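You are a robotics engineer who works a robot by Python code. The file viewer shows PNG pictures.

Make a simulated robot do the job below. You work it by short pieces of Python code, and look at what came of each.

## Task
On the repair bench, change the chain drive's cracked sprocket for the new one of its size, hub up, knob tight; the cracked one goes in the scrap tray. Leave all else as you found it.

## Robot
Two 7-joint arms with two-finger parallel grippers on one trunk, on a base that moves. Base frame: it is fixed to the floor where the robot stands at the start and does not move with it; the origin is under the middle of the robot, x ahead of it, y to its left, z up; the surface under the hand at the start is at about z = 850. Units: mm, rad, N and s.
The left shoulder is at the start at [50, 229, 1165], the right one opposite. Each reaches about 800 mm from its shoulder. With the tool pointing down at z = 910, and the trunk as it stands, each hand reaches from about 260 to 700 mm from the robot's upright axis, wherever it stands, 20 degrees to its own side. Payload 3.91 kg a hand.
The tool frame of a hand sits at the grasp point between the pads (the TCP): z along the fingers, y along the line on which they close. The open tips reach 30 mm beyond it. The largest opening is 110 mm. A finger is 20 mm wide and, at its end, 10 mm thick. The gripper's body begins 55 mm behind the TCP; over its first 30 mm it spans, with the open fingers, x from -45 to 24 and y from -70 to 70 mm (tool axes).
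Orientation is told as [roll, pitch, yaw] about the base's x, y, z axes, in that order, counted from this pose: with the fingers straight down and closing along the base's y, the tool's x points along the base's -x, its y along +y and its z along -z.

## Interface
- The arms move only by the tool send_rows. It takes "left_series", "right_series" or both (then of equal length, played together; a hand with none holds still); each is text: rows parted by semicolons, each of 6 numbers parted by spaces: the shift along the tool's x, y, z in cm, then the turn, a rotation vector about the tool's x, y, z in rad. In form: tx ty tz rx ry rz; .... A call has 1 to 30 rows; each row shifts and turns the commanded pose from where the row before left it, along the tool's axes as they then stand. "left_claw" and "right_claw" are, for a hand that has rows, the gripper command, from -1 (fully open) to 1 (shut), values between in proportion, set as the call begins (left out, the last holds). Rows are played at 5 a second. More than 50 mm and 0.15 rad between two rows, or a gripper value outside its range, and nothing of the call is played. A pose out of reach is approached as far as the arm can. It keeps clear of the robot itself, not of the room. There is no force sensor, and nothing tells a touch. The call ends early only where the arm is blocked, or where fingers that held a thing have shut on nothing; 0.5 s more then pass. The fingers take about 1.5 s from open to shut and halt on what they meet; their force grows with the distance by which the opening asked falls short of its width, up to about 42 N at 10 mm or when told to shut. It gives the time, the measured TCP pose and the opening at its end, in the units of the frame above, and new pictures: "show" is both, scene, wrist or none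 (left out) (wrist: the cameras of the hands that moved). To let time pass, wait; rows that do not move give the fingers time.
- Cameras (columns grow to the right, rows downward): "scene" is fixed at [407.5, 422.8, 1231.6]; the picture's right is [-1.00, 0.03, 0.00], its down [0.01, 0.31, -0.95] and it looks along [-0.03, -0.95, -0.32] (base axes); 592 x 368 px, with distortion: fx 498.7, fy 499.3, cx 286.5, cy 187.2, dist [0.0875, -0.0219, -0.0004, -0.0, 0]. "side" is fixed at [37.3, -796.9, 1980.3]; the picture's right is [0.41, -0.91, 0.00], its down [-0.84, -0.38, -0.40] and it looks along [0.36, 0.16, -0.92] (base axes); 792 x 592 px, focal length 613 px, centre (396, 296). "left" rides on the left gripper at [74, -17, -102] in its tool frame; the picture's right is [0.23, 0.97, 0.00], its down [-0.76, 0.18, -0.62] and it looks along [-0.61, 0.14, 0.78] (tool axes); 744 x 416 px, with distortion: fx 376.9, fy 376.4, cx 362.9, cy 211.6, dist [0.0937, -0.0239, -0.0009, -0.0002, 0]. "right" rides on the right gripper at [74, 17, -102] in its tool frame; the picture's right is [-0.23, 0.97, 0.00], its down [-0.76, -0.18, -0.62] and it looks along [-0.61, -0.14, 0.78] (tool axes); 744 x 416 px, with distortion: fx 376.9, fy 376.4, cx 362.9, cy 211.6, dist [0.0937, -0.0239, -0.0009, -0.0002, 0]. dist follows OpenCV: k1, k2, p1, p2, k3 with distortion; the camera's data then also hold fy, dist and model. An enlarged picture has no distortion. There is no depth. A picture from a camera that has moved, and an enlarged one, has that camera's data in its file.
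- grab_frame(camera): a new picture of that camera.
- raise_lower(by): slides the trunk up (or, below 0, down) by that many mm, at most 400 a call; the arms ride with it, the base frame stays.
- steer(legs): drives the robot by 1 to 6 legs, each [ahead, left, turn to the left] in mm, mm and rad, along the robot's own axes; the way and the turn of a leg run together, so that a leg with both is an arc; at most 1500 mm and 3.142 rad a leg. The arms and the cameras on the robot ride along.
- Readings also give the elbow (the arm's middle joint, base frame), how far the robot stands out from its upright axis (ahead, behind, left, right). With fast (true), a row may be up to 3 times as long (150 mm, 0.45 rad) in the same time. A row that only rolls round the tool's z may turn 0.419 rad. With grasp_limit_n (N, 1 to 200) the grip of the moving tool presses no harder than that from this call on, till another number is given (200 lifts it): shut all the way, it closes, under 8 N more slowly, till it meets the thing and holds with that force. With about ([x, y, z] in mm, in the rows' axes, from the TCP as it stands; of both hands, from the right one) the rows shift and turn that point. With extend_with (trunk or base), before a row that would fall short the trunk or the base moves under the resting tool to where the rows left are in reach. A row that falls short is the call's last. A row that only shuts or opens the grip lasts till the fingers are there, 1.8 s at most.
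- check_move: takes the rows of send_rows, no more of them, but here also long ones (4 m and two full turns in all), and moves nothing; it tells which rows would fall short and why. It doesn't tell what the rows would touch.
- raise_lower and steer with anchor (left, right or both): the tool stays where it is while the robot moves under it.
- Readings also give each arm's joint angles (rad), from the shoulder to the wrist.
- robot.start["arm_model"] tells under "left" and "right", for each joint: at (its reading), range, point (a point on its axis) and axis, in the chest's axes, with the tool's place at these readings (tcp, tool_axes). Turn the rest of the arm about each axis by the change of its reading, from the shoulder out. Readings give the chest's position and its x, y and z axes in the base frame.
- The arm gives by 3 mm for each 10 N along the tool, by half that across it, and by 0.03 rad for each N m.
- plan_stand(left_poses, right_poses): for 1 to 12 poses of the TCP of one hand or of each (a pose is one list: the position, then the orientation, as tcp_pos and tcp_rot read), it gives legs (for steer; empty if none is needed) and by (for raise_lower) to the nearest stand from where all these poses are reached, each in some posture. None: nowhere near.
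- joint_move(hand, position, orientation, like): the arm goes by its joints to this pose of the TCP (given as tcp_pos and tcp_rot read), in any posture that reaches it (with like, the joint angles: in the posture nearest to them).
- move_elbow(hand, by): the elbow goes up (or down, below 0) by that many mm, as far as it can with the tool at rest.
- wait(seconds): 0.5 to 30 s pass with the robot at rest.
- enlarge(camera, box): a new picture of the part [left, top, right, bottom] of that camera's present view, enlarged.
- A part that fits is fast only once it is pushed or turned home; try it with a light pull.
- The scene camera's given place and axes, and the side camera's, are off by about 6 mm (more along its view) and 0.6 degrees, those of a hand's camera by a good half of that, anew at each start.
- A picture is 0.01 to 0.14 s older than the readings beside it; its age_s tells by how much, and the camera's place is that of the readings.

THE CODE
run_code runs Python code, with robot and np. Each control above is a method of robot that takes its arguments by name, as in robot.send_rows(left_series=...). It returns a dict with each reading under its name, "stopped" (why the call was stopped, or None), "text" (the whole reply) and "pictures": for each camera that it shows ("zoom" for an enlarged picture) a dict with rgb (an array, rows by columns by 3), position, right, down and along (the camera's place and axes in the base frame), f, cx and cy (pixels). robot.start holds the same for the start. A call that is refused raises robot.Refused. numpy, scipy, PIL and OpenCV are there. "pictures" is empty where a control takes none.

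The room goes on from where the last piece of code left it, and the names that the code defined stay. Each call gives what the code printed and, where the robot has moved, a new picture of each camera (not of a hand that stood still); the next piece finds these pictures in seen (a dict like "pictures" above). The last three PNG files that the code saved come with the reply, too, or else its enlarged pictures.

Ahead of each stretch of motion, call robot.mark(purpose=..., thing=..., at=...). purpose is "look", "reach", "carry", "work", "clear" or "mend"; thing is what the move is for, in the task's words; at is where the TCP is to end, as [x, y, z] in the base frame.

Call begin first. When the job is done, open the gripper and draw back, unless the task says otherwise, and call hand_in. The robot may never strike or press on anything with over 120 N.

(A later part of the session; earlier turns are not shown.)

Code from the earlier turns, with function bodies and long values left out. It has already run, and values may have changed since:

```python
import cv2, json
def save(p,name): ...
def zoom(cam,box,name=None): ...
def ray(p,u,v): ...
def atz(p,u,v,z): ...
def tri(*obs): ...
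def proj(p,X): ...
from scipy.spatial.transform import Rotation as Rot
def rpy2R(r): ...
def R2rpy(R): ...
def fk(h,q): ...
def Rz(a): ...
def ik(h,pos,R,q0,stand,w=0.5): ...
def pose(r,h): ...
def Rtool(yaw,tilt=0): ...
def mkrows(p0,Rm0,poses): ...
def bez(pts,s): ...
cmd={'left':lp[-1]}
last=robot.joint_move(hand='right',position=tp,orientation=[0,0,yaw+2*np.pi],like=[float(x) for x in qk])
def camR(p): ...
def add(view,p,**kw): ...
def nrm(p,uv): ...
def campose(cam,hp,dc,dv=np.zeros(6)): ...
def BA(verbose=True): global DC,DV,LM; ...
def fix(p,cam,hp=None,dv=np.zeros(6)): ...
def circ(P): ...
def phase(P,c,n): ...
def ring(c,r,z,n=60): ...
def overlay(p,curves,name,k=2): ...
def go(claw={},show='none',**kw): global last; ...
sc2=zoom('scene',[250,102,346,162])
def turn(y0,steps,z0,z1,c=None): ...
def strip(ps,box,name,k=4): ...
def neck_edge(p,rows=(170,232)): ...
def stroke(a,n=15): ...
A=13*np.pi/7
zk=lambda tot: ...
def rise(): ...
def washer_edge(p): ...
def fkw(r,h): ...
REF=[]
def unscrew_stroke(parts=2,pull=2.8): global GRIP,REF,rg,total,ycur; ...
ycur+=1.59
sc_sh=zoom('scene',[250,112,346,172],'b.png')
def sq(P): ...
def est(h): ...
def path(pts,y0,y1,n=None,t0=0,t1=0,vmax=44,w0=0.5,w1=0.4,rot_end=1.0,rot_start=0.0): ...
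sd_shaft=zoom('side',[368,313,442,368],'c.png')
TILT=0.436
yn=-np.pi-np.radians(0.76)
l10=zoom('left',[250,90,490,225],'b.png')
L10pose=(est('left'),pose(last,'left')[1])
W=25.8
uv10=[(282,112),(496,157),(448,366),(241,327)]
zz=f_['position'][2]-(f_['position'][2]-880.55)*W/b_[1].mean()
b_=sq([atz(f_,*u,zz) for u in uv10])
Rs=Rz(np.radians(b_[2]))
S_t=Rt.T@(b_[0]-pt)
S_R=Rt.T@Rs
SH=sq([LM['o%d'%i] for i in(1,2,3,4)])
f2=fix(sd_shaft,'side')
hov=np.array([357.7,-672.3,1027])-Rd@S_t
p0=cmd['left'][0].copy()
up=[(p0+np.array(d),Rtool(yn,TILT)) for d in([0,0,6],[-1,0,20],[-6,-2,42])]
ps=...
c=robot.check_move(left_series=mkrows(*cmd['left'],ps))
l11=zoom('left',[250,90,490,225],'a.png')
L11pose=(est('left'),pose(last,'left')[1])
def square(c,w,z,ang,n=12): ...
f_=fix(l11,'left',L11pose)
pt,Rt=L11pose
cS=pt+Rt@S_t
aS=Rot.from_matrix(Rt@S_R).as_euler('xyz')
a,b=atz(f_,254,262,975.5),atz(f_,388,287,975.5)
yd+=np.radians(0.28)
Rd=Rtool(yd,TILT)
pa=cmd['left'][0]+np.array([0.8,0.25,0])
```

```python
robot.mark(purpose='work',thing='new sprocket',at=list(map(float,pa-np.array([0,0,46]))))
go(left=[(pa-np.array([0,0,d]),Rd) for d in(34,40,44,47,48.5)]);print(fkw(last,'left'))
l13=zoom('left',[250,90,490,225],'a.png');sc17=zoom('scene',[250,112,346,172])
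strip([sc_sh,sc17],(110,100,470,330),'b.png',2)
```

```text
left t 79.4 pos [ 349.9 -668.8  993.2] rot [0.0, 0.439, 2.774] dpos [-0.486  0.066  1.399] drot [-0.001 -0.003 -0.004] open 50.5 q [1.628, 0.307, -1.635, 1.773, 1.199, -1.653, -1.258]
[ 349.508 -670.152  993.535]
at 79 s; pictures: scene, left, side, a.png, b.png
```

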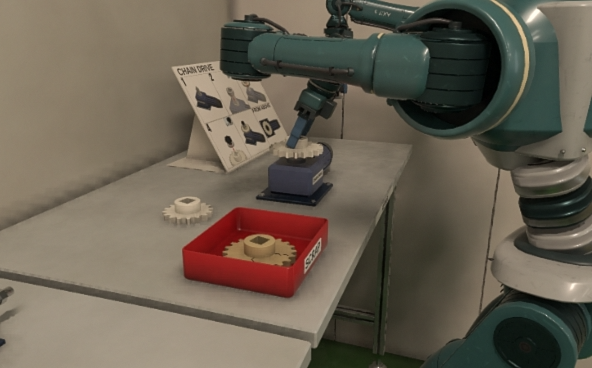

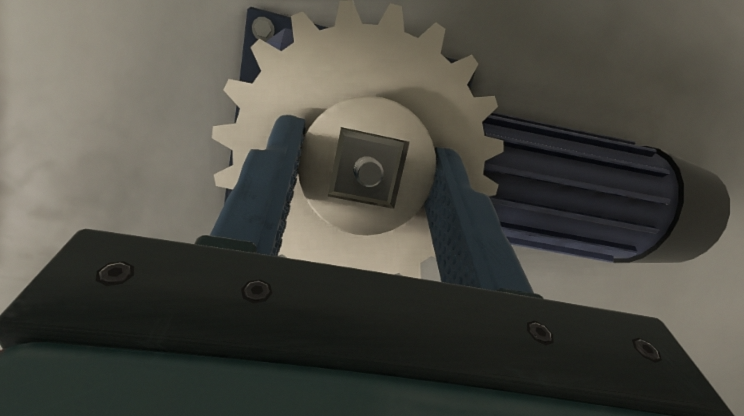

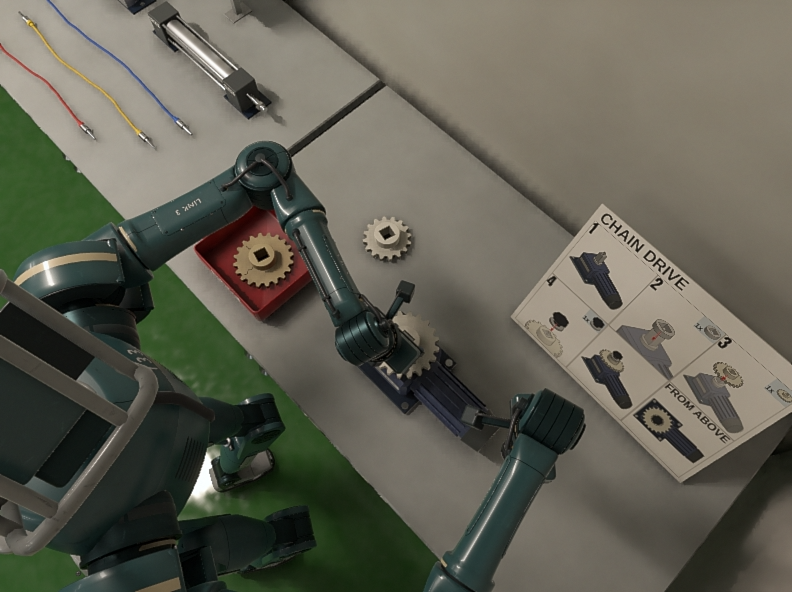

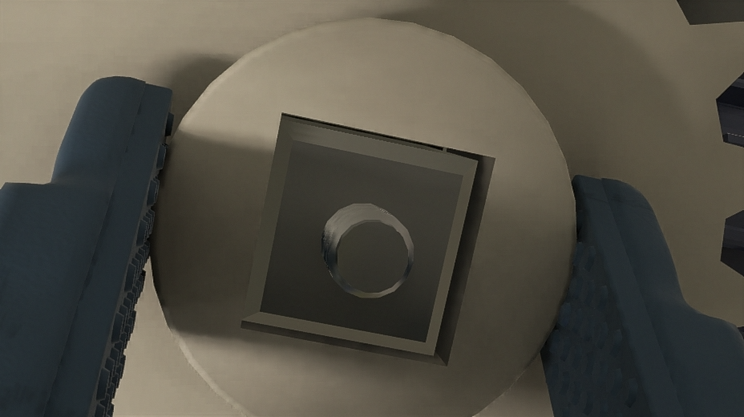

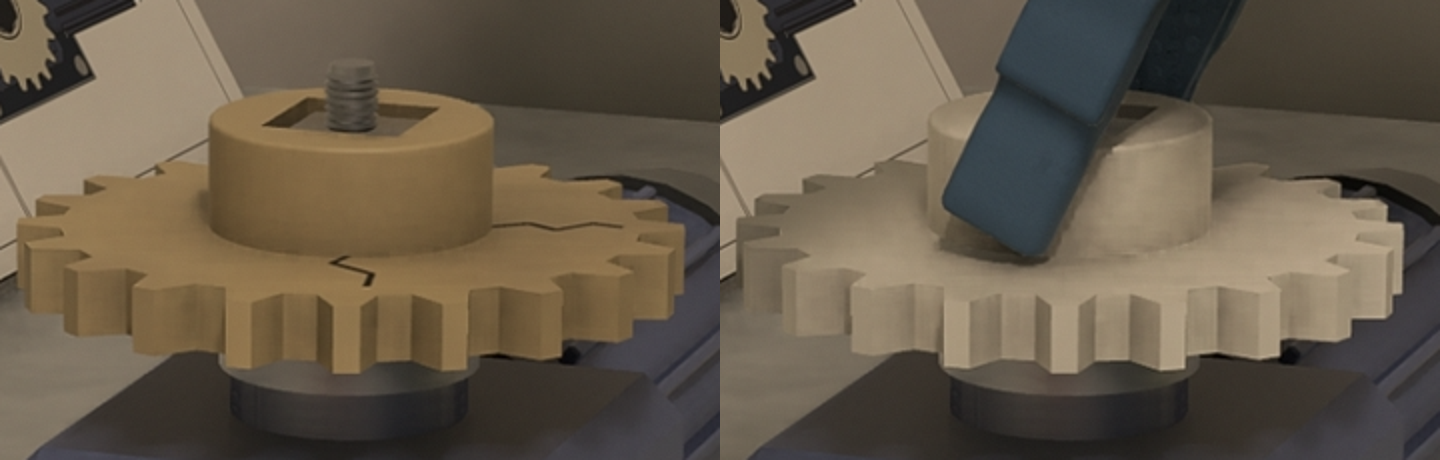

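```python
lw=np.array([500,-380,1110.])
robot.mark(purpose='clear',thing='new sprocket',at=list(map(float,lw)))
p0=cmd['left'][0].copy()
go(left=[(p0+np.array([0,0,1.8]),Rd)]*2,claw={'left':72})
assert last['left_opening']>62
up=[(p0+np.array([0,0,d]),Rd) for d in(12,32,55)]
lp=up+path([up[-1][0],p0+np.array([0,10,115]),(430,-520,1110),lw],yd,yd+0.3,t0=TILT,t1=0,w0=0.7)
print(est('right'),cmd['right'][0])
ynew=0.161-0.0
print('ycur',ycur)
rp=[cmd['right']]*7+path([cmd['right'][0],(320,-750,1080),(357.9,-672,1085),(357.9,-672,1037.5)],ycur,ynew,w1=0.25,vmax=36)
lpp=lp+[lp[-1]]*(len(rp)-len(lp))
print([int(np.linalg.norm((a[0]-b[0])[:2])) for a,b in zip(lpp,rp)])
c=robot.check_move(left_series=mkrows(*cmd['left'],lpp),right_series=mkrows(*cmd['right'],rp));print(c['text'])
assert 'every row' in c['text']
robot.mark(purpose='carry',thing='knob',at=[357.9,-672,1027])
go(left=lp,right=rp);print(fkw(last,'right'))
R12pose=(est('right'),pose(last,'right')[1])
r12=zoom('right',[200,0,560,200],'a.png');sc18=zoom('scene',[250,102,346,162]);save(REF[0][2],'c.png')
strip([REF[0][3],sc18],(200,100,380,260),'b.png',4)
```

```text
left t 80.1 pos [ 350.1 -670.   993.1] rot [-0.001, 0.434, 2.774] dpos [-0.286 -1.134 -0.501] drot [ 0.002  0.002 -0.003] open 71.6 q [1.627, 0.309, -1.634, 1.773, 1.203, -1.651, -1.26]
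[ 245.144 -906.633 1075.759] [ 245. -905. 1075.]
ycur -1.166396248651416
[258, 258, 258, 272, 302, 340, 380, 402, 417, 422, 428, 422, 404, 370, 338, 325, 324]
every row is in reach
left t 84.0 pos [ 499.8 -379.6 1109. ] rot [0.0, 0.001, 3.076] dpos [-0.2  0.4 -1. ] drot [-0.    -0.001 -0.002] open 71.6 q [1.826, 1.288, -1.41, 1.96, 1.798, -1.915, -1.696]
right t 84.0 pos [ 357.5 -673.3 1038.1] rot [-0.001, 0.0, 0.166] dpos [-0.4 -1.3  0.6] drot [-0.001 -0.     0.005] open 42.2 q [1.635, 0.054, -1.452, 1.257, -1.548, 1.707, -2.89]
[ 357.035 -673.344 1038.208]
at 84 s; pictures: scene, right, left, side, a.png, c.png, b.png
```

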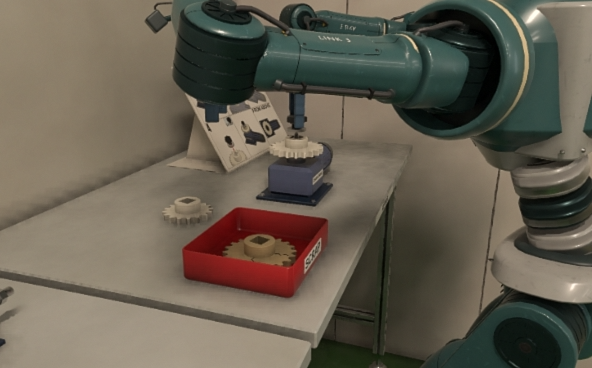

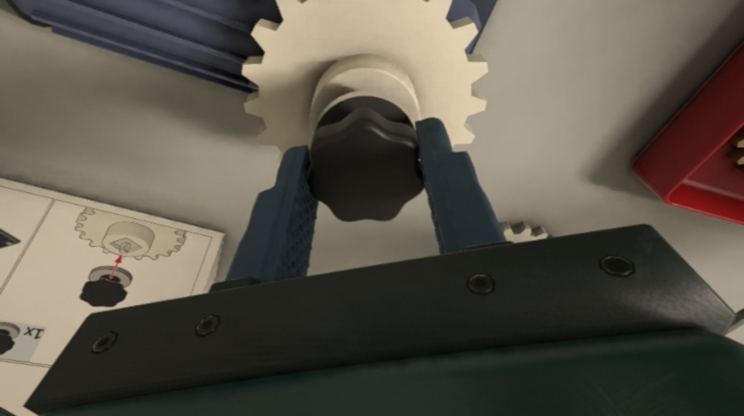

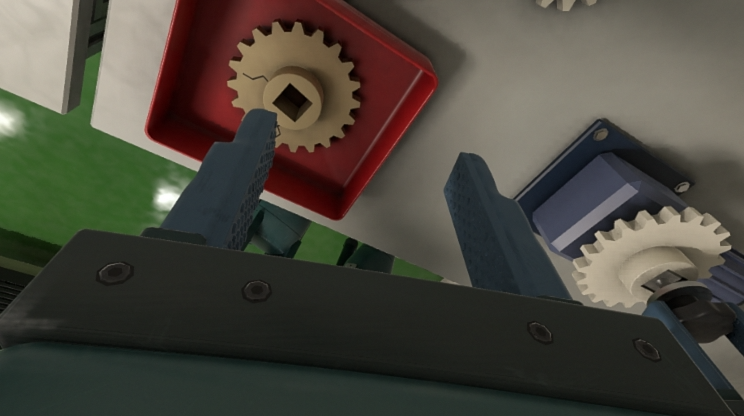

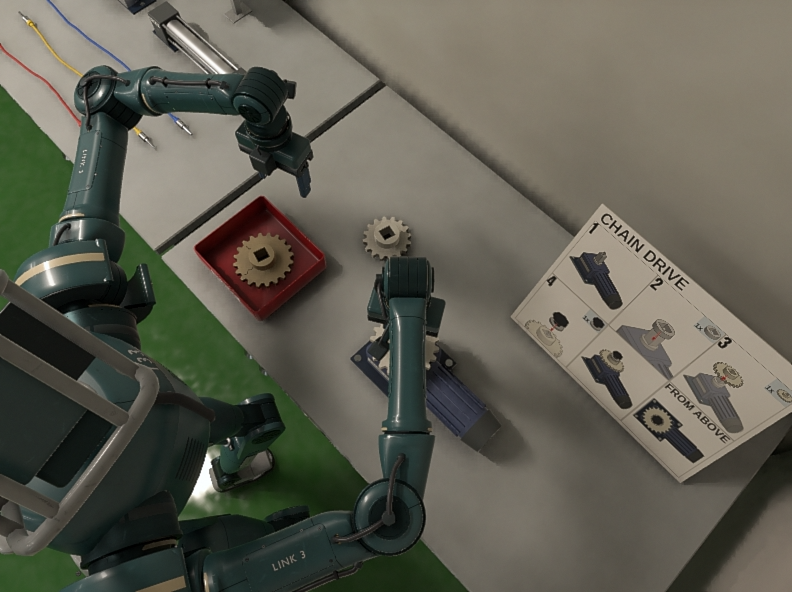

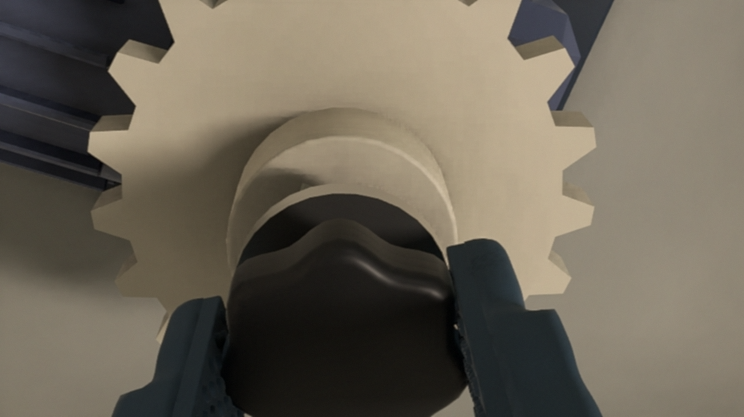

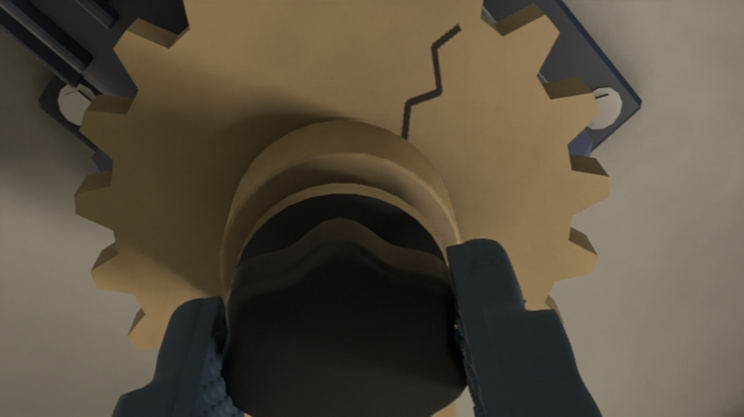

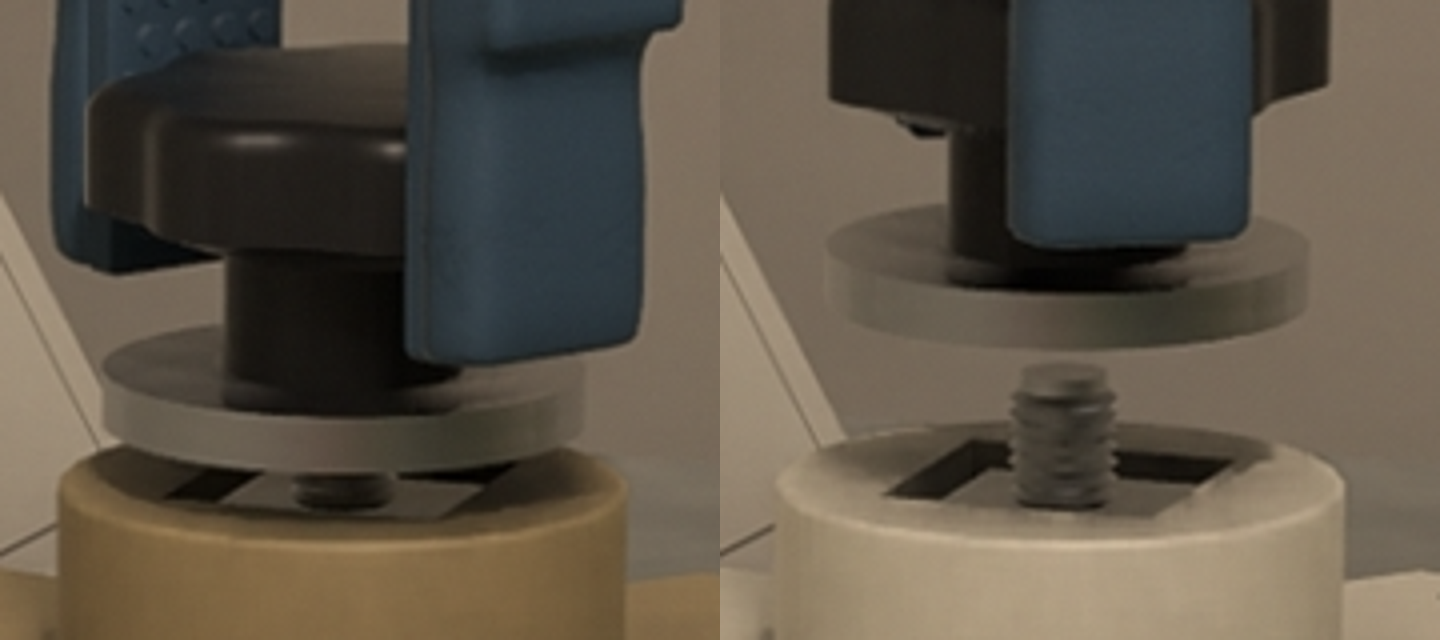

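```python
ycur=ynew
def gear_c(p,uv,R,rise_):
    hp=(np.array([0,0,1021.3+rise_]),R);f_=fix(p,'right',hp)
    g=cv2.cvtColor(p['rgb'],cv2.COLOR_RGB2GRAY)
    return circ([atz(f_,*u,960.3) for u in uv])
uvA=[(121,52),(108,70),(91,133),(87,153),(90,211),(95,230),(114,281),(123,295),(563,47),(575,65),(594,127),(597,147),(595,207),(590,225),(571,277),(563,292)]
uvB=[(126,30),(112,49),(85,112),(79,133),(75,195),(76,214),(90,270),(98,286),(127,332),(138,346),(544,15),(560,34),(593,94),(599,115),(609,176),(609,197),(598,254),(591,272)]
print('now',gear_c(r12,uvA,R12pose[1],17.1))
cB=gear_c(REF[0][2],uvB,rpy2R([0.001,0.001,0.611]),5.65);print('ref',cB,'turned',Rz(0.166-0.611)[:2,:2]@cB[0])
print(rise()[0])
p=zoom('left',[620,255,744,345],'a.png')
```

```text
now (array([ 0.166, -0.081]), np.float64(60.716205787307196), np.float64(0.21222808508370428))
ref (array([-0.95 , -0.476]), np.float64(60.280269286777134), np.float64(0.17106157900003716)) turned [-1.062 -0.021]
17.09939
at 84 s; pictures: a.png
```

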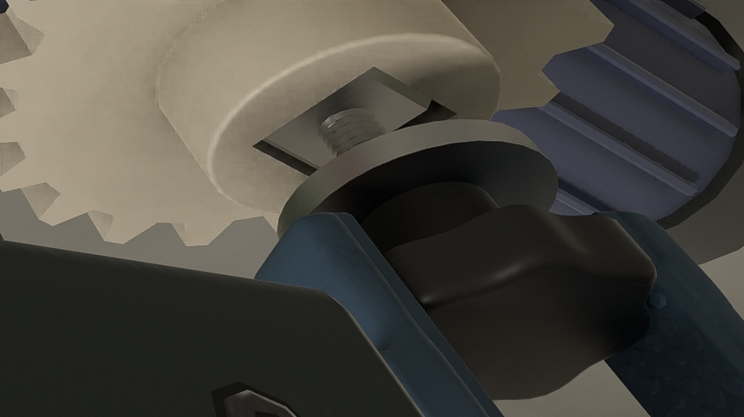

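```python
kc=cmd['right'][0][:2]+np.array([0.5,0.0]);z0=cmd['right'][0][2];Z0=z0-17.1
go(right=[(np.array([*kc,z0-d]),Rtool(ycur)) for d in(3,6,8.5,10.5,12.5)]);print(fkw(last,'right'))
h,sc19=rise();print(h)
r13=zoom('right',[250,90,500,230],'b.png');print(washer_edge(r13))
strip([REF[0][3],sc19],(200,100,380,260),'a.png',4)
```

```text
right t 85.2 pos [ 358.  -671.7 1026.4] rot [0.001, 0.002, 0.162] dpos [-0.4  0.3  1.4] drot [0.001 0.002 0.001] open 42.2 q [1.618, 0.052, -1.464, 1.257, -1.557, 1.691, -2.89]
[ 357.555 -672.044 1027.62 ]
6.1252099999999965
-345.0
at 85 s; pictures: scene, right, side, b.png, a.png
```

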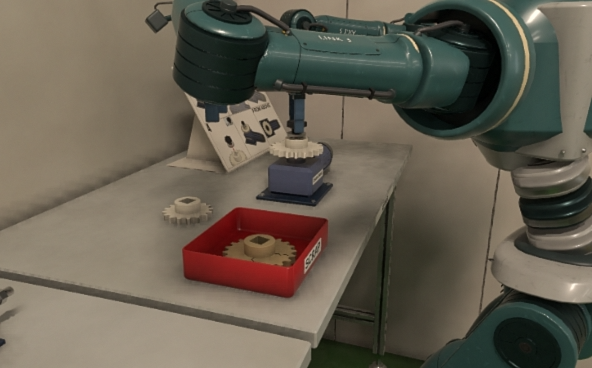

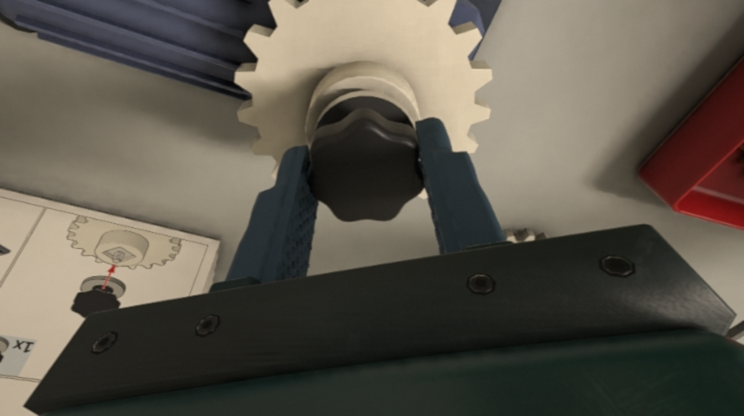

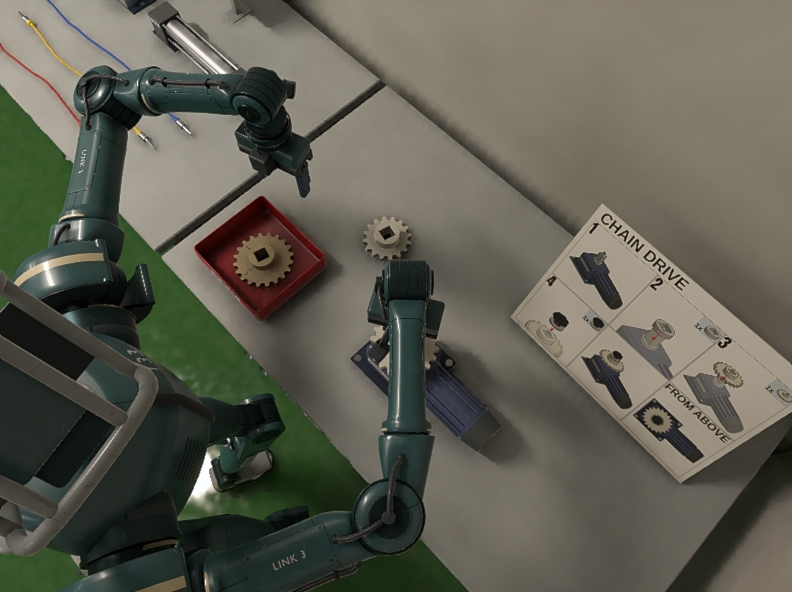

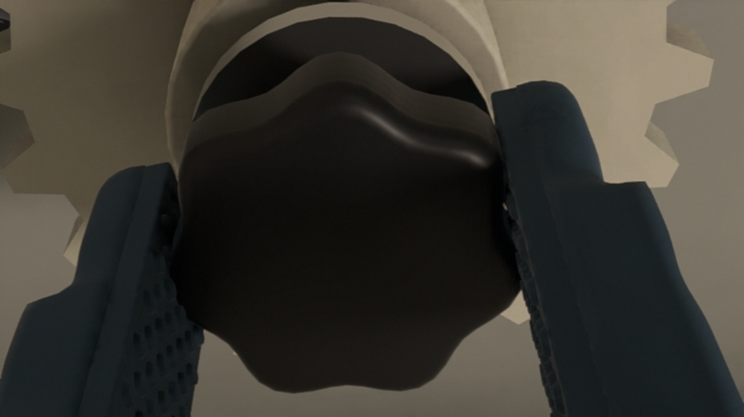

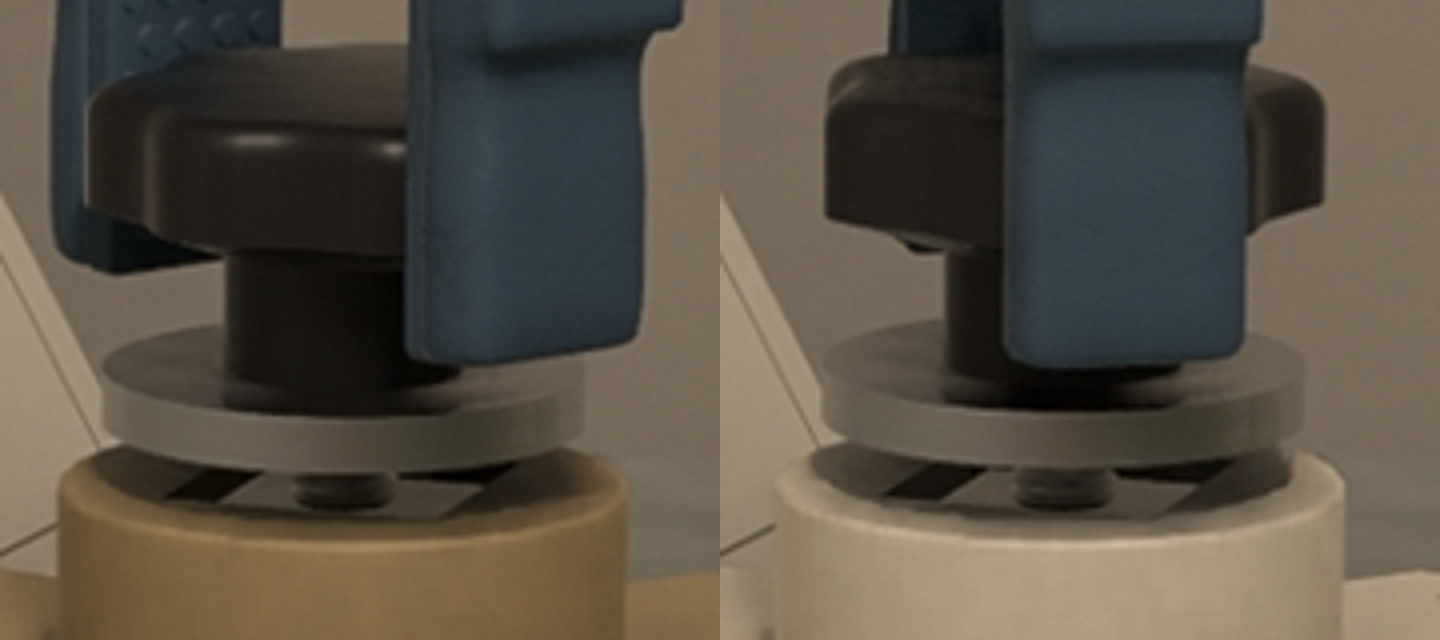

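```python
robot.mark(purpose='work',thing='knob',at=[358,-672,1021])
zc=cmd['right'][0][2]
go(right=turn(ycur,stroke(-A),zc,zc-0.9,kc));ycur-=A
h,sc20=rise();print(h,fkw(last,'right'))
r14=zoom('right',[250,90,500,230],'b.png');print(washer_edge(r14))
strip([sc19,sc20],(200,100,380,260),'a.png',4)
```

```text
right t 88.6 pos [ 357.6 -672.5 1026.5] rot [0.001, 0.002, 0.621] dpos [-0.8 -0.5  2.4] drot [-0.     0.002  0.011] open 42.2 q [1.644, 0.056, -1.501, 1.26, -1.522, 1.663, 2.936]
4.745089999999997 [ 357.126 -671.432 1026.197]
-345.0
at 89 s; pictures: scene, right, side, b.png, a.png
```

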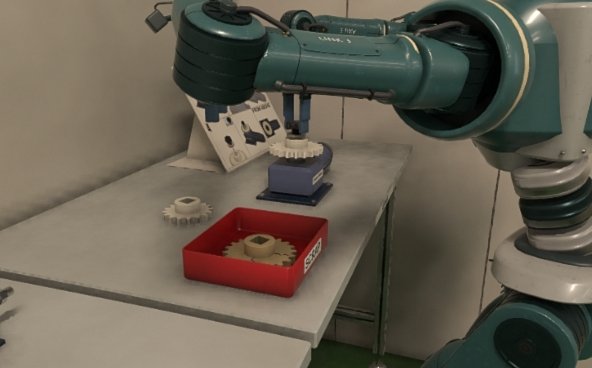

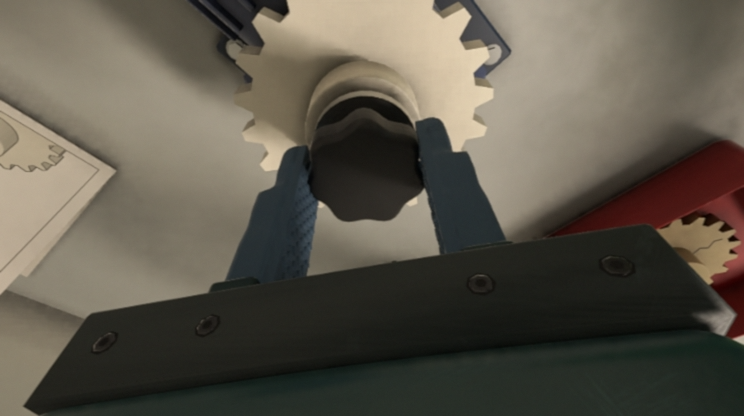

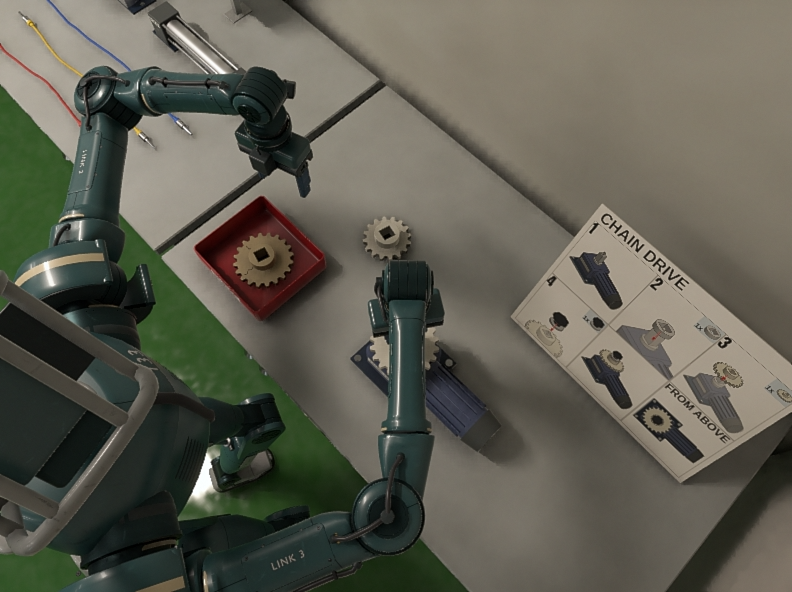

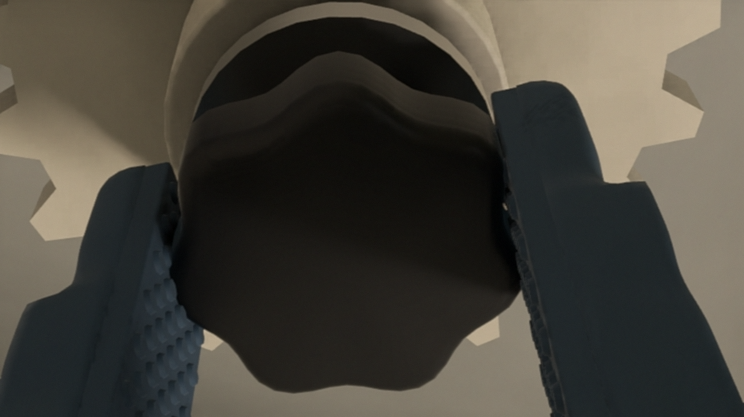

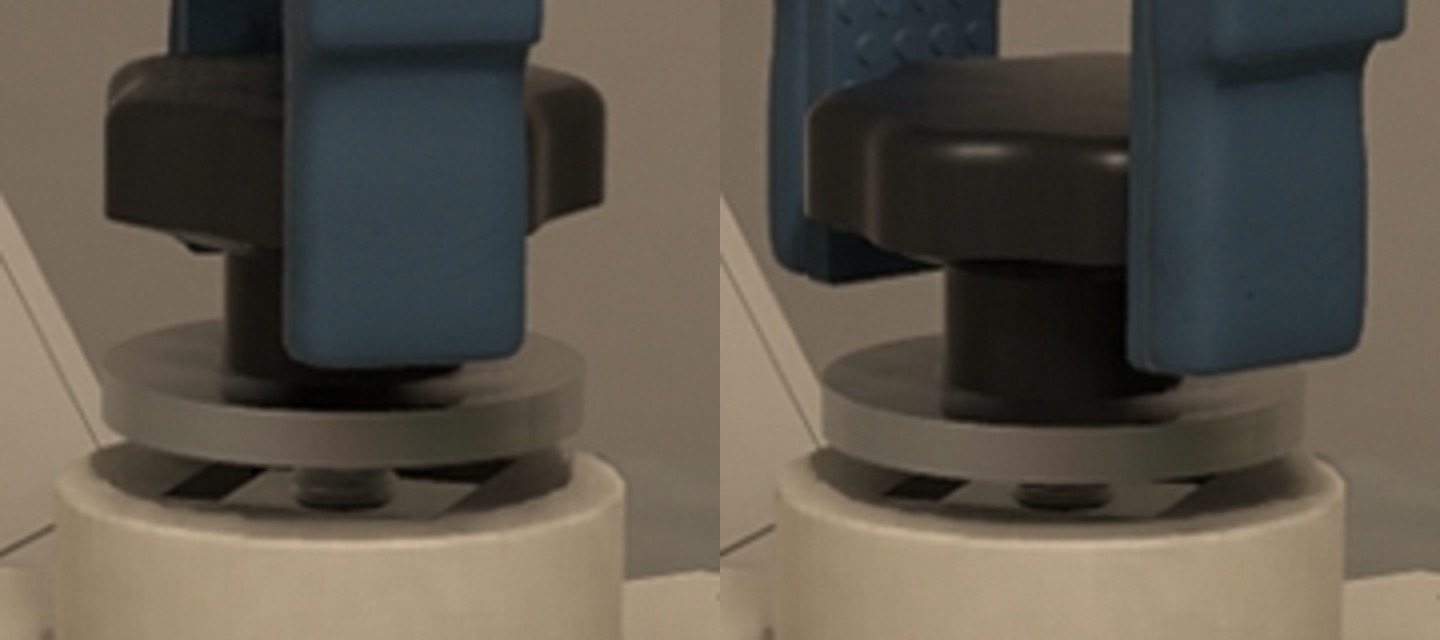

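```python
kc=np.array([358.5,-671.9])
pics=[]
for k in range(3):
    go(right=[cmd['right']]+turn(ycur,stroke(A),cmd['right'][0][2],Z0+h-0.3,kc),claw={'right':57});ycur+=A
    assert not last['stopped']
    print('  open',fkw(last,'right'),rise()[0])
    go(right=[cmd['right']],claw={'right':0})
    assert 40<last['right_opening']<46
    go(right=turn(ycur,stroke(-A),Z0+h-0.3,Z0+h-0.3-1.5,kc));ycur-=A
    assert not last['stopped']
    h1,p=rise();pics.append(p);print('  rise',h1,fkw(last,'right'))
    assert abs((h-h1)-1.4)<0.25
    h=h1
r15=zoom('right',[250,90,500,230],'b.png');print(washer_edge(r15))
strip(pics,(200,110,380,270),'a.png',3)
```

```text
right t 92.5 pos [ 359.7 -671.5 1025.7] rot [-0.001, 0.0, 0.167] dpos [1.2   0.4   0.855] drot [-0.001 -0.     0.006] open 57.3 q [1.623, 0.054, -1.471, 1.26, -1.553, 1.682, -2.892]
  open [ 357.956 -671.888 1025.792] 4.6671800000000045
right t 93.6 pos [ 359.9 -671.  1025.8] rot [-0.003, -0.002, 0.167] dpos [1.4   0.9   0.955] drot [-0.003 -0.002  0.006] open 42.4 q [1.623, 0.052, -1.471, 1.262, -1.555, 1.682, -2.89]
right t 97.0 pos [ 358.4 -671.4 1024.5] rot [-0.003, -0.003, 0.619] dpos [-0.1    0.5    1.155] drot [-0.001 -0.004  0.009] open 42.4 q [1.63, 0.058, -1.497, 1.267, -1.538, 1.658, 2.943]
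  rise 3.368680000000005 [ 358.772 -670.771 1024.574]
right t 101.1 pos [ 358.8 -672.8 1023.6] rot [0.005, 0.001, 0.171] dpos [ 0.3   -0.9    0.131] drot [0.005 0.002 0.01 ] open 57.3 q [1.614, 0.058, -1.475, 1.262, -1.555, 1.677, -2.896]
  open [ 358.196 -672.586 1024.134] 3.2425400000000035
right t 102.1 pos [ 357.8 -671.3 1024.7] rot [0.004, 0.0, 0.164] dpos [-0.7    0.6    1.231] drot [0.004 0.001 0.003] open 42.2 q [1.614, 0.056, -1.475, 1.262, -1.555, 1.677, -2.89]
right t 105.5 pos [ 357.7 -672.6 1022.4] rot [0.003, 0.0, 0.618] dpos [-0.8   -0.7    0.431] drot [0.002 0.002 0.008] open 42.2 q [1.639, 0.056, -1.504, 1.258, -1.522, 1.66, 2.939]
  rise 1.925489999999999 [ 358.118 -672.688 1022.264]
right t 109.5 pos [ 360.1 -672.6 1022.4] rot [0.002, -0.003, 0.165] dpos [ 1.6   -0.7    0.375] drot [ 0.002 -0.003  0.004] open 57.4 q [1.62, 0.058, -1.473, 1.264, -1.555, 1.677, -2.89]
  open [ 358.718 -673.531 1023.034] 1.8253200000000058
right t 110.6 pos [ 358.7 -671.4 1023.2] rot [0.004, -0.001, 0.169] dpos [0.2   0.5   1.175] drot [ 0.004 -0.     0.008] open 42.3 q [1.618, 0.058, -1.473, 1.264, -1.553, 1.677, -2.894]
right t 114.0 pos [ 357.6 -671.4 1022.2] rot [0.002, -0.001, 0.615] dpos [-0.9    0.5    1.675] drot [0.002 0.    0.005] open 42.3 q [1.634, 0.056, -1.508, 1.262, -1.527, 1.655, 2.943]
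  rise 0.49343000000000464 [ 359.438 -670.71  1021.55 ]
-346.0
at 114 s; pictures: scene, right, side, b.png, a.png
```

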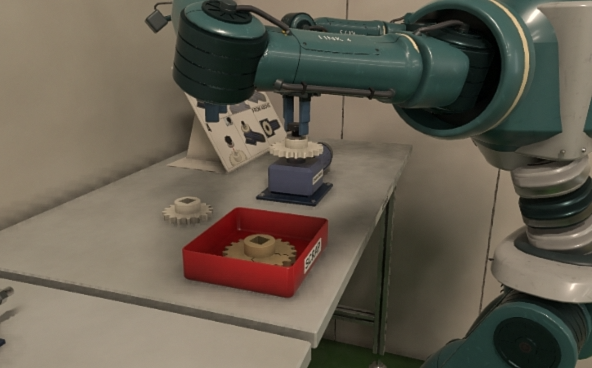

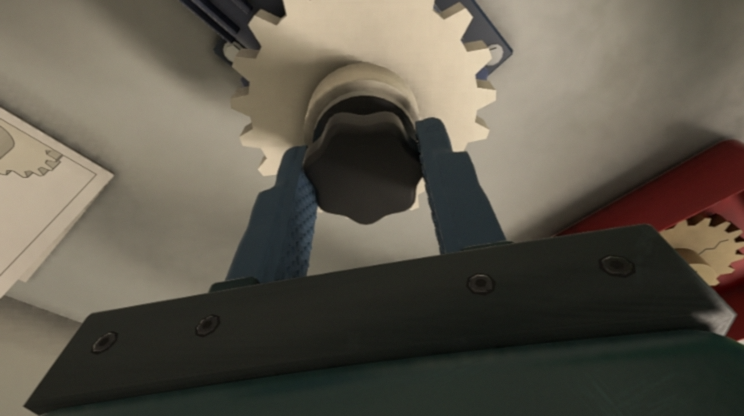

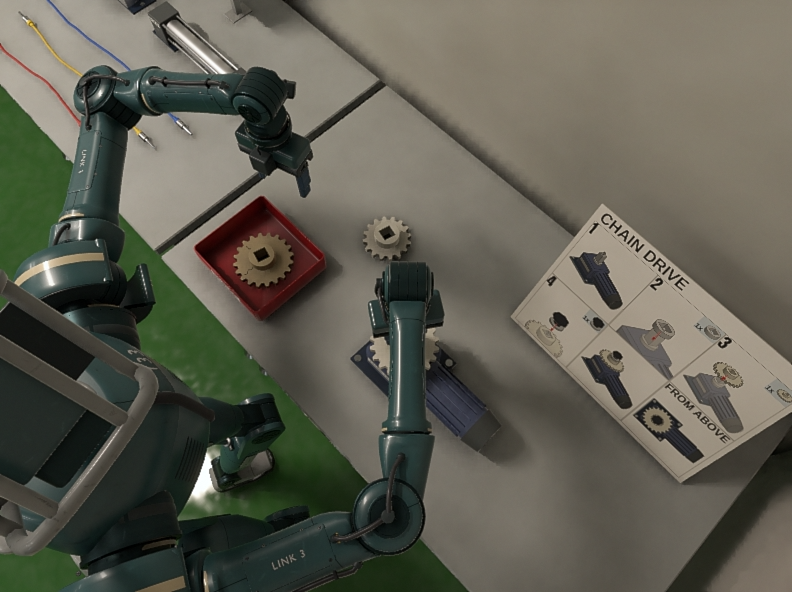

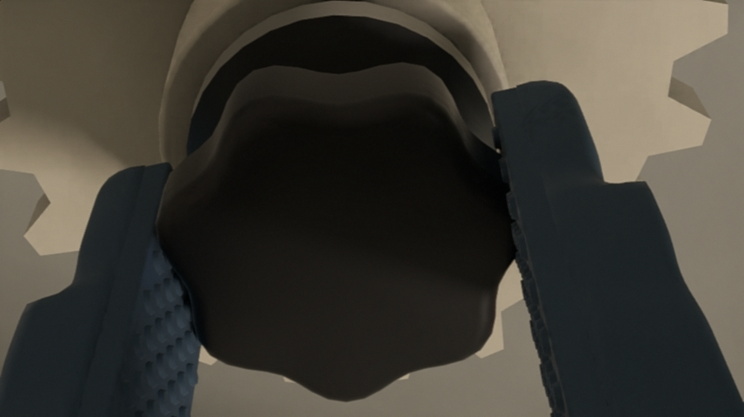

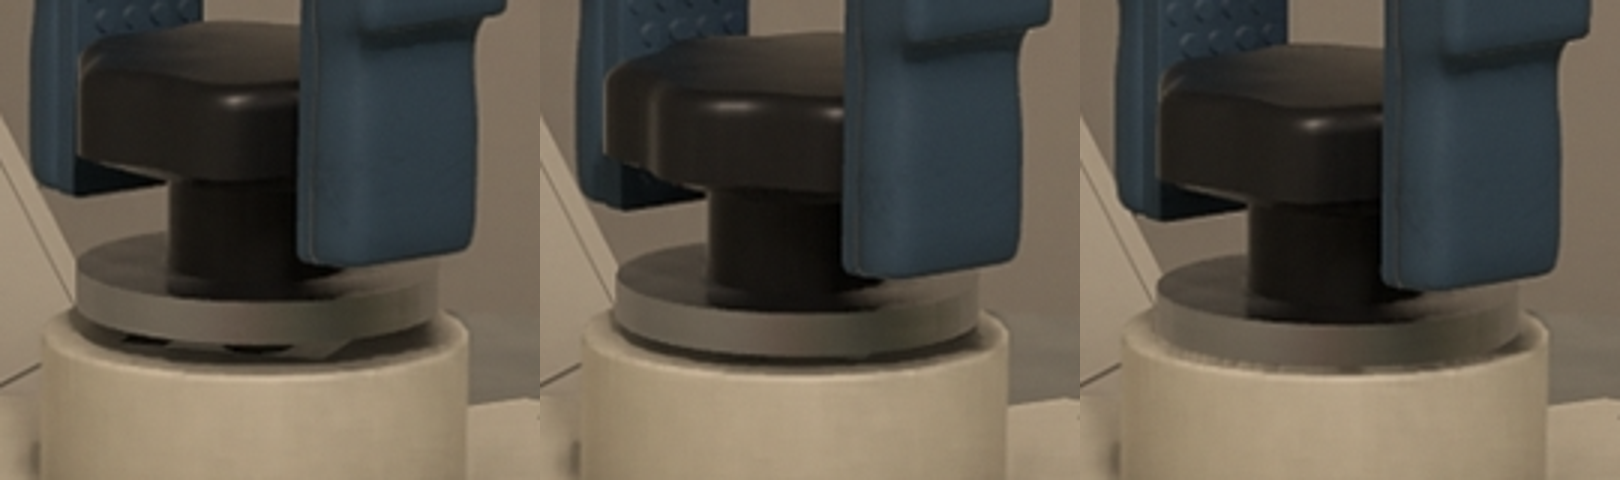

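```python
B=8*np.pi/7
go(right=[cmd['right']]+turn(ycur,stroke(B,10),cmd['right'][0][2],Z0+h-0.3,kc),claw={'right':57});ycur+=B
go(right=[cmd['right']],claw={'right':0})
ra=zoom('right',[250,90,500,230]);y_s=ycur
st_=[-0.3,-0.4,-0.4,-0.3,-0.2]
go(right=turn(ycur,st_,Z0+h-0.3,Z0-0.3,kc));ycur+=sum(st_)
def lag(): return Rot.from_matrix(pose(last,'right')[1]@cmd['right'][1].T).as_rotvec()[2]
print('turned',y_s-ycur,'lag',lag(),'rise',rise()[0])
rs=[ra,zoom('right',[250,90,500,230])]
for k in range(2):
    if lag()>0.03: break
    go(right=turn(ycur,[-0.08,-0.07],Z0-0.3,Z0-0.3,kc));ycur-=0.15
    print('turned',y_s-ycur,'lag',lag(),'rise',rise()[0]);rs.append(zoom('right',[250,90,500,230]))
strip(rs,(140,0,560,417),'a.png',1)
strip([sc2,rise()[1]],(200,110,380,270),'b.png',4)
```

```text
right t 116.9 pos [ 357.8 -673.5 1022.4] rot [-0.006, -0.001, -2.072] dpos [-0.7   -1.6    1.807] drot [0.002 0.006 0.011] open 57.4 q [1.621, 0.056, -1.487, 1.26, -1.548, 1.672, -0.654]
right t 118.0 pos [ 357.3 -672.1 1022.1] rot [-0.005, 0.0, -2.075] dpos [-1.2   -0.2    1.507] drot [0.002 0.004 0.008] open 42.1 q [1.621, 0.056, -1.487, 1.262, -1.546, 1.672, -0.651]
right t 119.6 pos [ 357.1 -671.8 1021.7] rot [-0.003, -0.001, 2.606] dpos [-1.4  0.1  1.6] drot [ 0.003 -0.001  0.006] open 42.1 q [1.628, 0.061, -1.499, 1.267, -1.534, 1.658, 0.955]
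turned 1.6 lag 0.005807940543343521 rise 0.14469000000000548
right t 120.3 pos [ 357.1 -671.8 1021.6] rot [-0.005, -0.003, 2.46] dpos [-1.4  0.1  1.5] drot [ 0.006 -0.001  0.01 ] open 42.1 q [1.628, 0.061, -1.501, 1.269, -1.534, 1.655, 1.098]
turned 1.75 lag 0.00980191759108082 rise 0.08533000000000675
right t 121.0 pos [ 357.1 -671.8 1021.6] rot [-0.004, -0.002, 2.314] dpos [-1.4  0.1  1.5] drot [ 0.004 -0.002  0.014] open 42.1 q [1.618, 0.061, -1.482, 1.269, -1.55, 1.669, 1.246]
turned 1.9 lag 0.013805422368681064 rise 0.01113000000000042
at 121 s; pictures: scene, right, side, a.png, b.png
```

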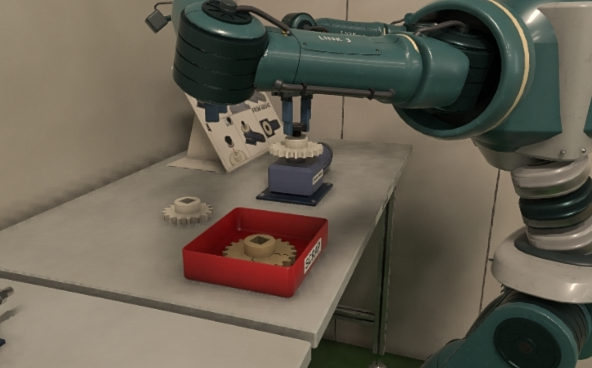

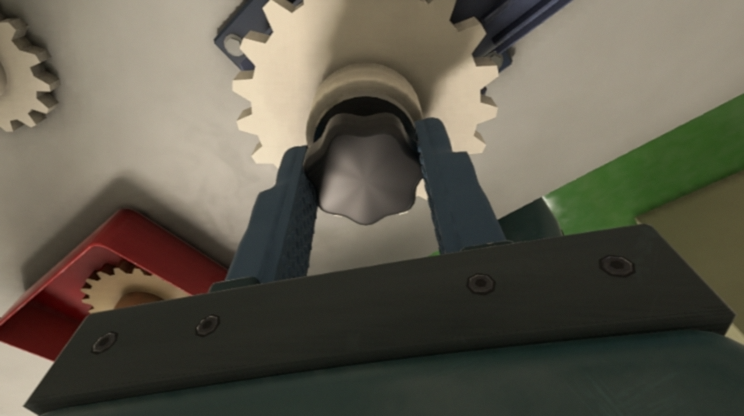

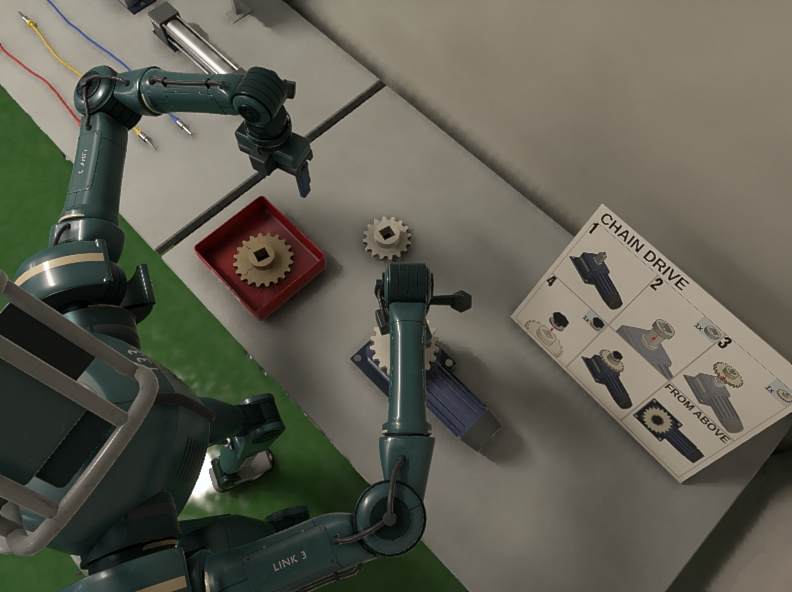

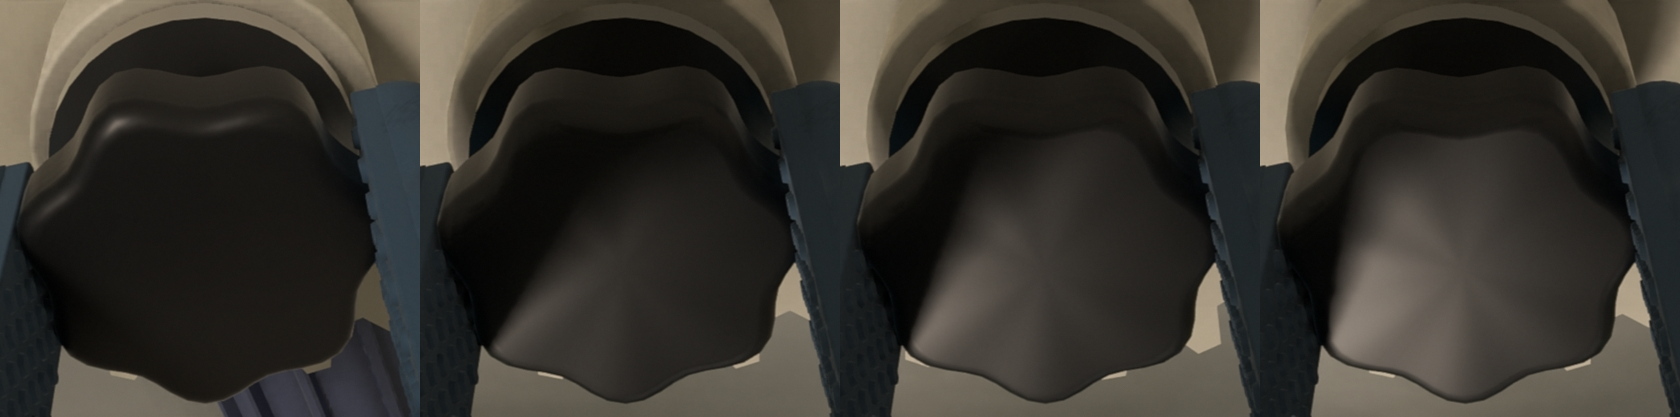

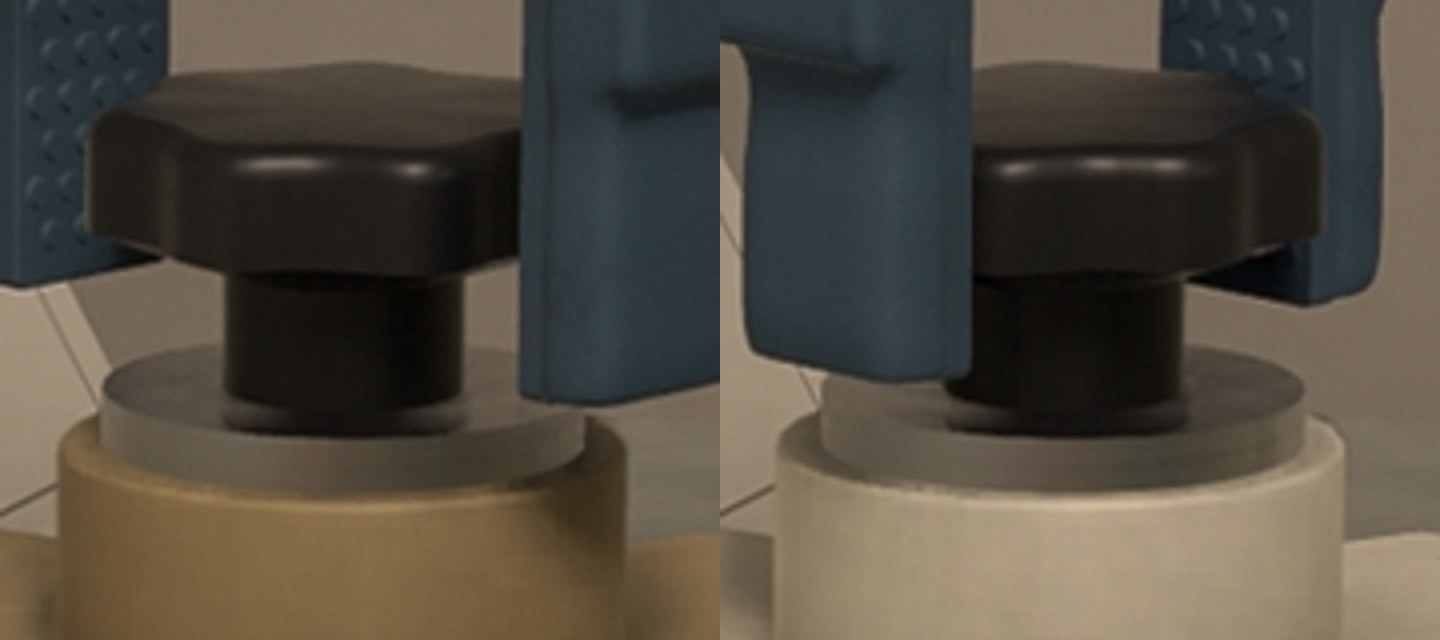

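```python
def tip_u(p):
    g=p['rgb'][330:415,280:420].astype(float).mean(2);d=np.diff(cv2.GaussianBlur(g,(3,3),0.8),axis=0)
    v=d.argmax(0).astype(float);w=np.clip(v-(v.max()-12),0,None);return 280+(w*np.arange(len(v))).sum()/w.sum()
u0=tip_u(rs[1]);print([round(tip_u(p),1) for p in rs[1:]])
rs2=[rs[-1]]
for k in range(3):
    go(right=turn(ycur,[-0.06,-0.06],Z0-0.3,Z0-0.3,kc));ycur-=0.12
    p=zoom('right',[250,90,500,230]);rs2.append(p)
    print('turned',y_s-ycur,'lag',lag(),'rise',rise()[0],'slip rad',(tip_u(p)-u0)/180)
    if lag()>0.04 or abs(tip_u(p)-u0)>10 or last['stopped']: break
strip(rs2,(140,0,560,417),'a.png',1)
strip([sc2,rise()[1]],(200,110,380,270),'b.png',4)
```

```text
[np.float64(344.4), np.float64(344.4), np.float64(344.5)]
right t 121.6 pos [ 357.1 -671.8 1021.6] rot [-0.005, -0.002, 2.207] dpos [-1.4  0.1  1.5] drot [ 0.005 -0.003  0.027] open 42.1 q [1.618, 0.061, -1.484, 1.269, -1.55, 1.669, 1.353]
turned 2.0199999999999996 lag 0.026804380593550992 rise 0.007420000000003796 slip rad -0.0002702981728696664
right t 122.5 pos [ 357.1 -671.8 1021.6] rot [-0.004, -0.002, 2.094] dpos [-1.4  0.1  1.5] drot [ 0.004 -0.003  0.034] open 42.1 q [1.62, 0.059, -1.484, 1.269, -1.55, 1.667, 1.466]
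turned 2.1399999999999997 lag 0.03380538903337174 rise -0.014839999999997048 slip rad 0.0019933220321566598
right t 123.2 pos [ 358.2 -673.3 1021.1] rot [-0.003, -0.002, 1.978] dpos [-0.3 -1.4  1. ] drot [ 0.003 -0.002  0.038] open 42.2 q [1.62, 0.059, -1.485, 1.264, -1.548, 1.669, 1.58]
turned 2.26 lag 0.03780640442239756 rise -0.02226000000000084 slip rad 0.06574368278251749
at 123 s; pictures: scene, right, side, a.png, b.png
```

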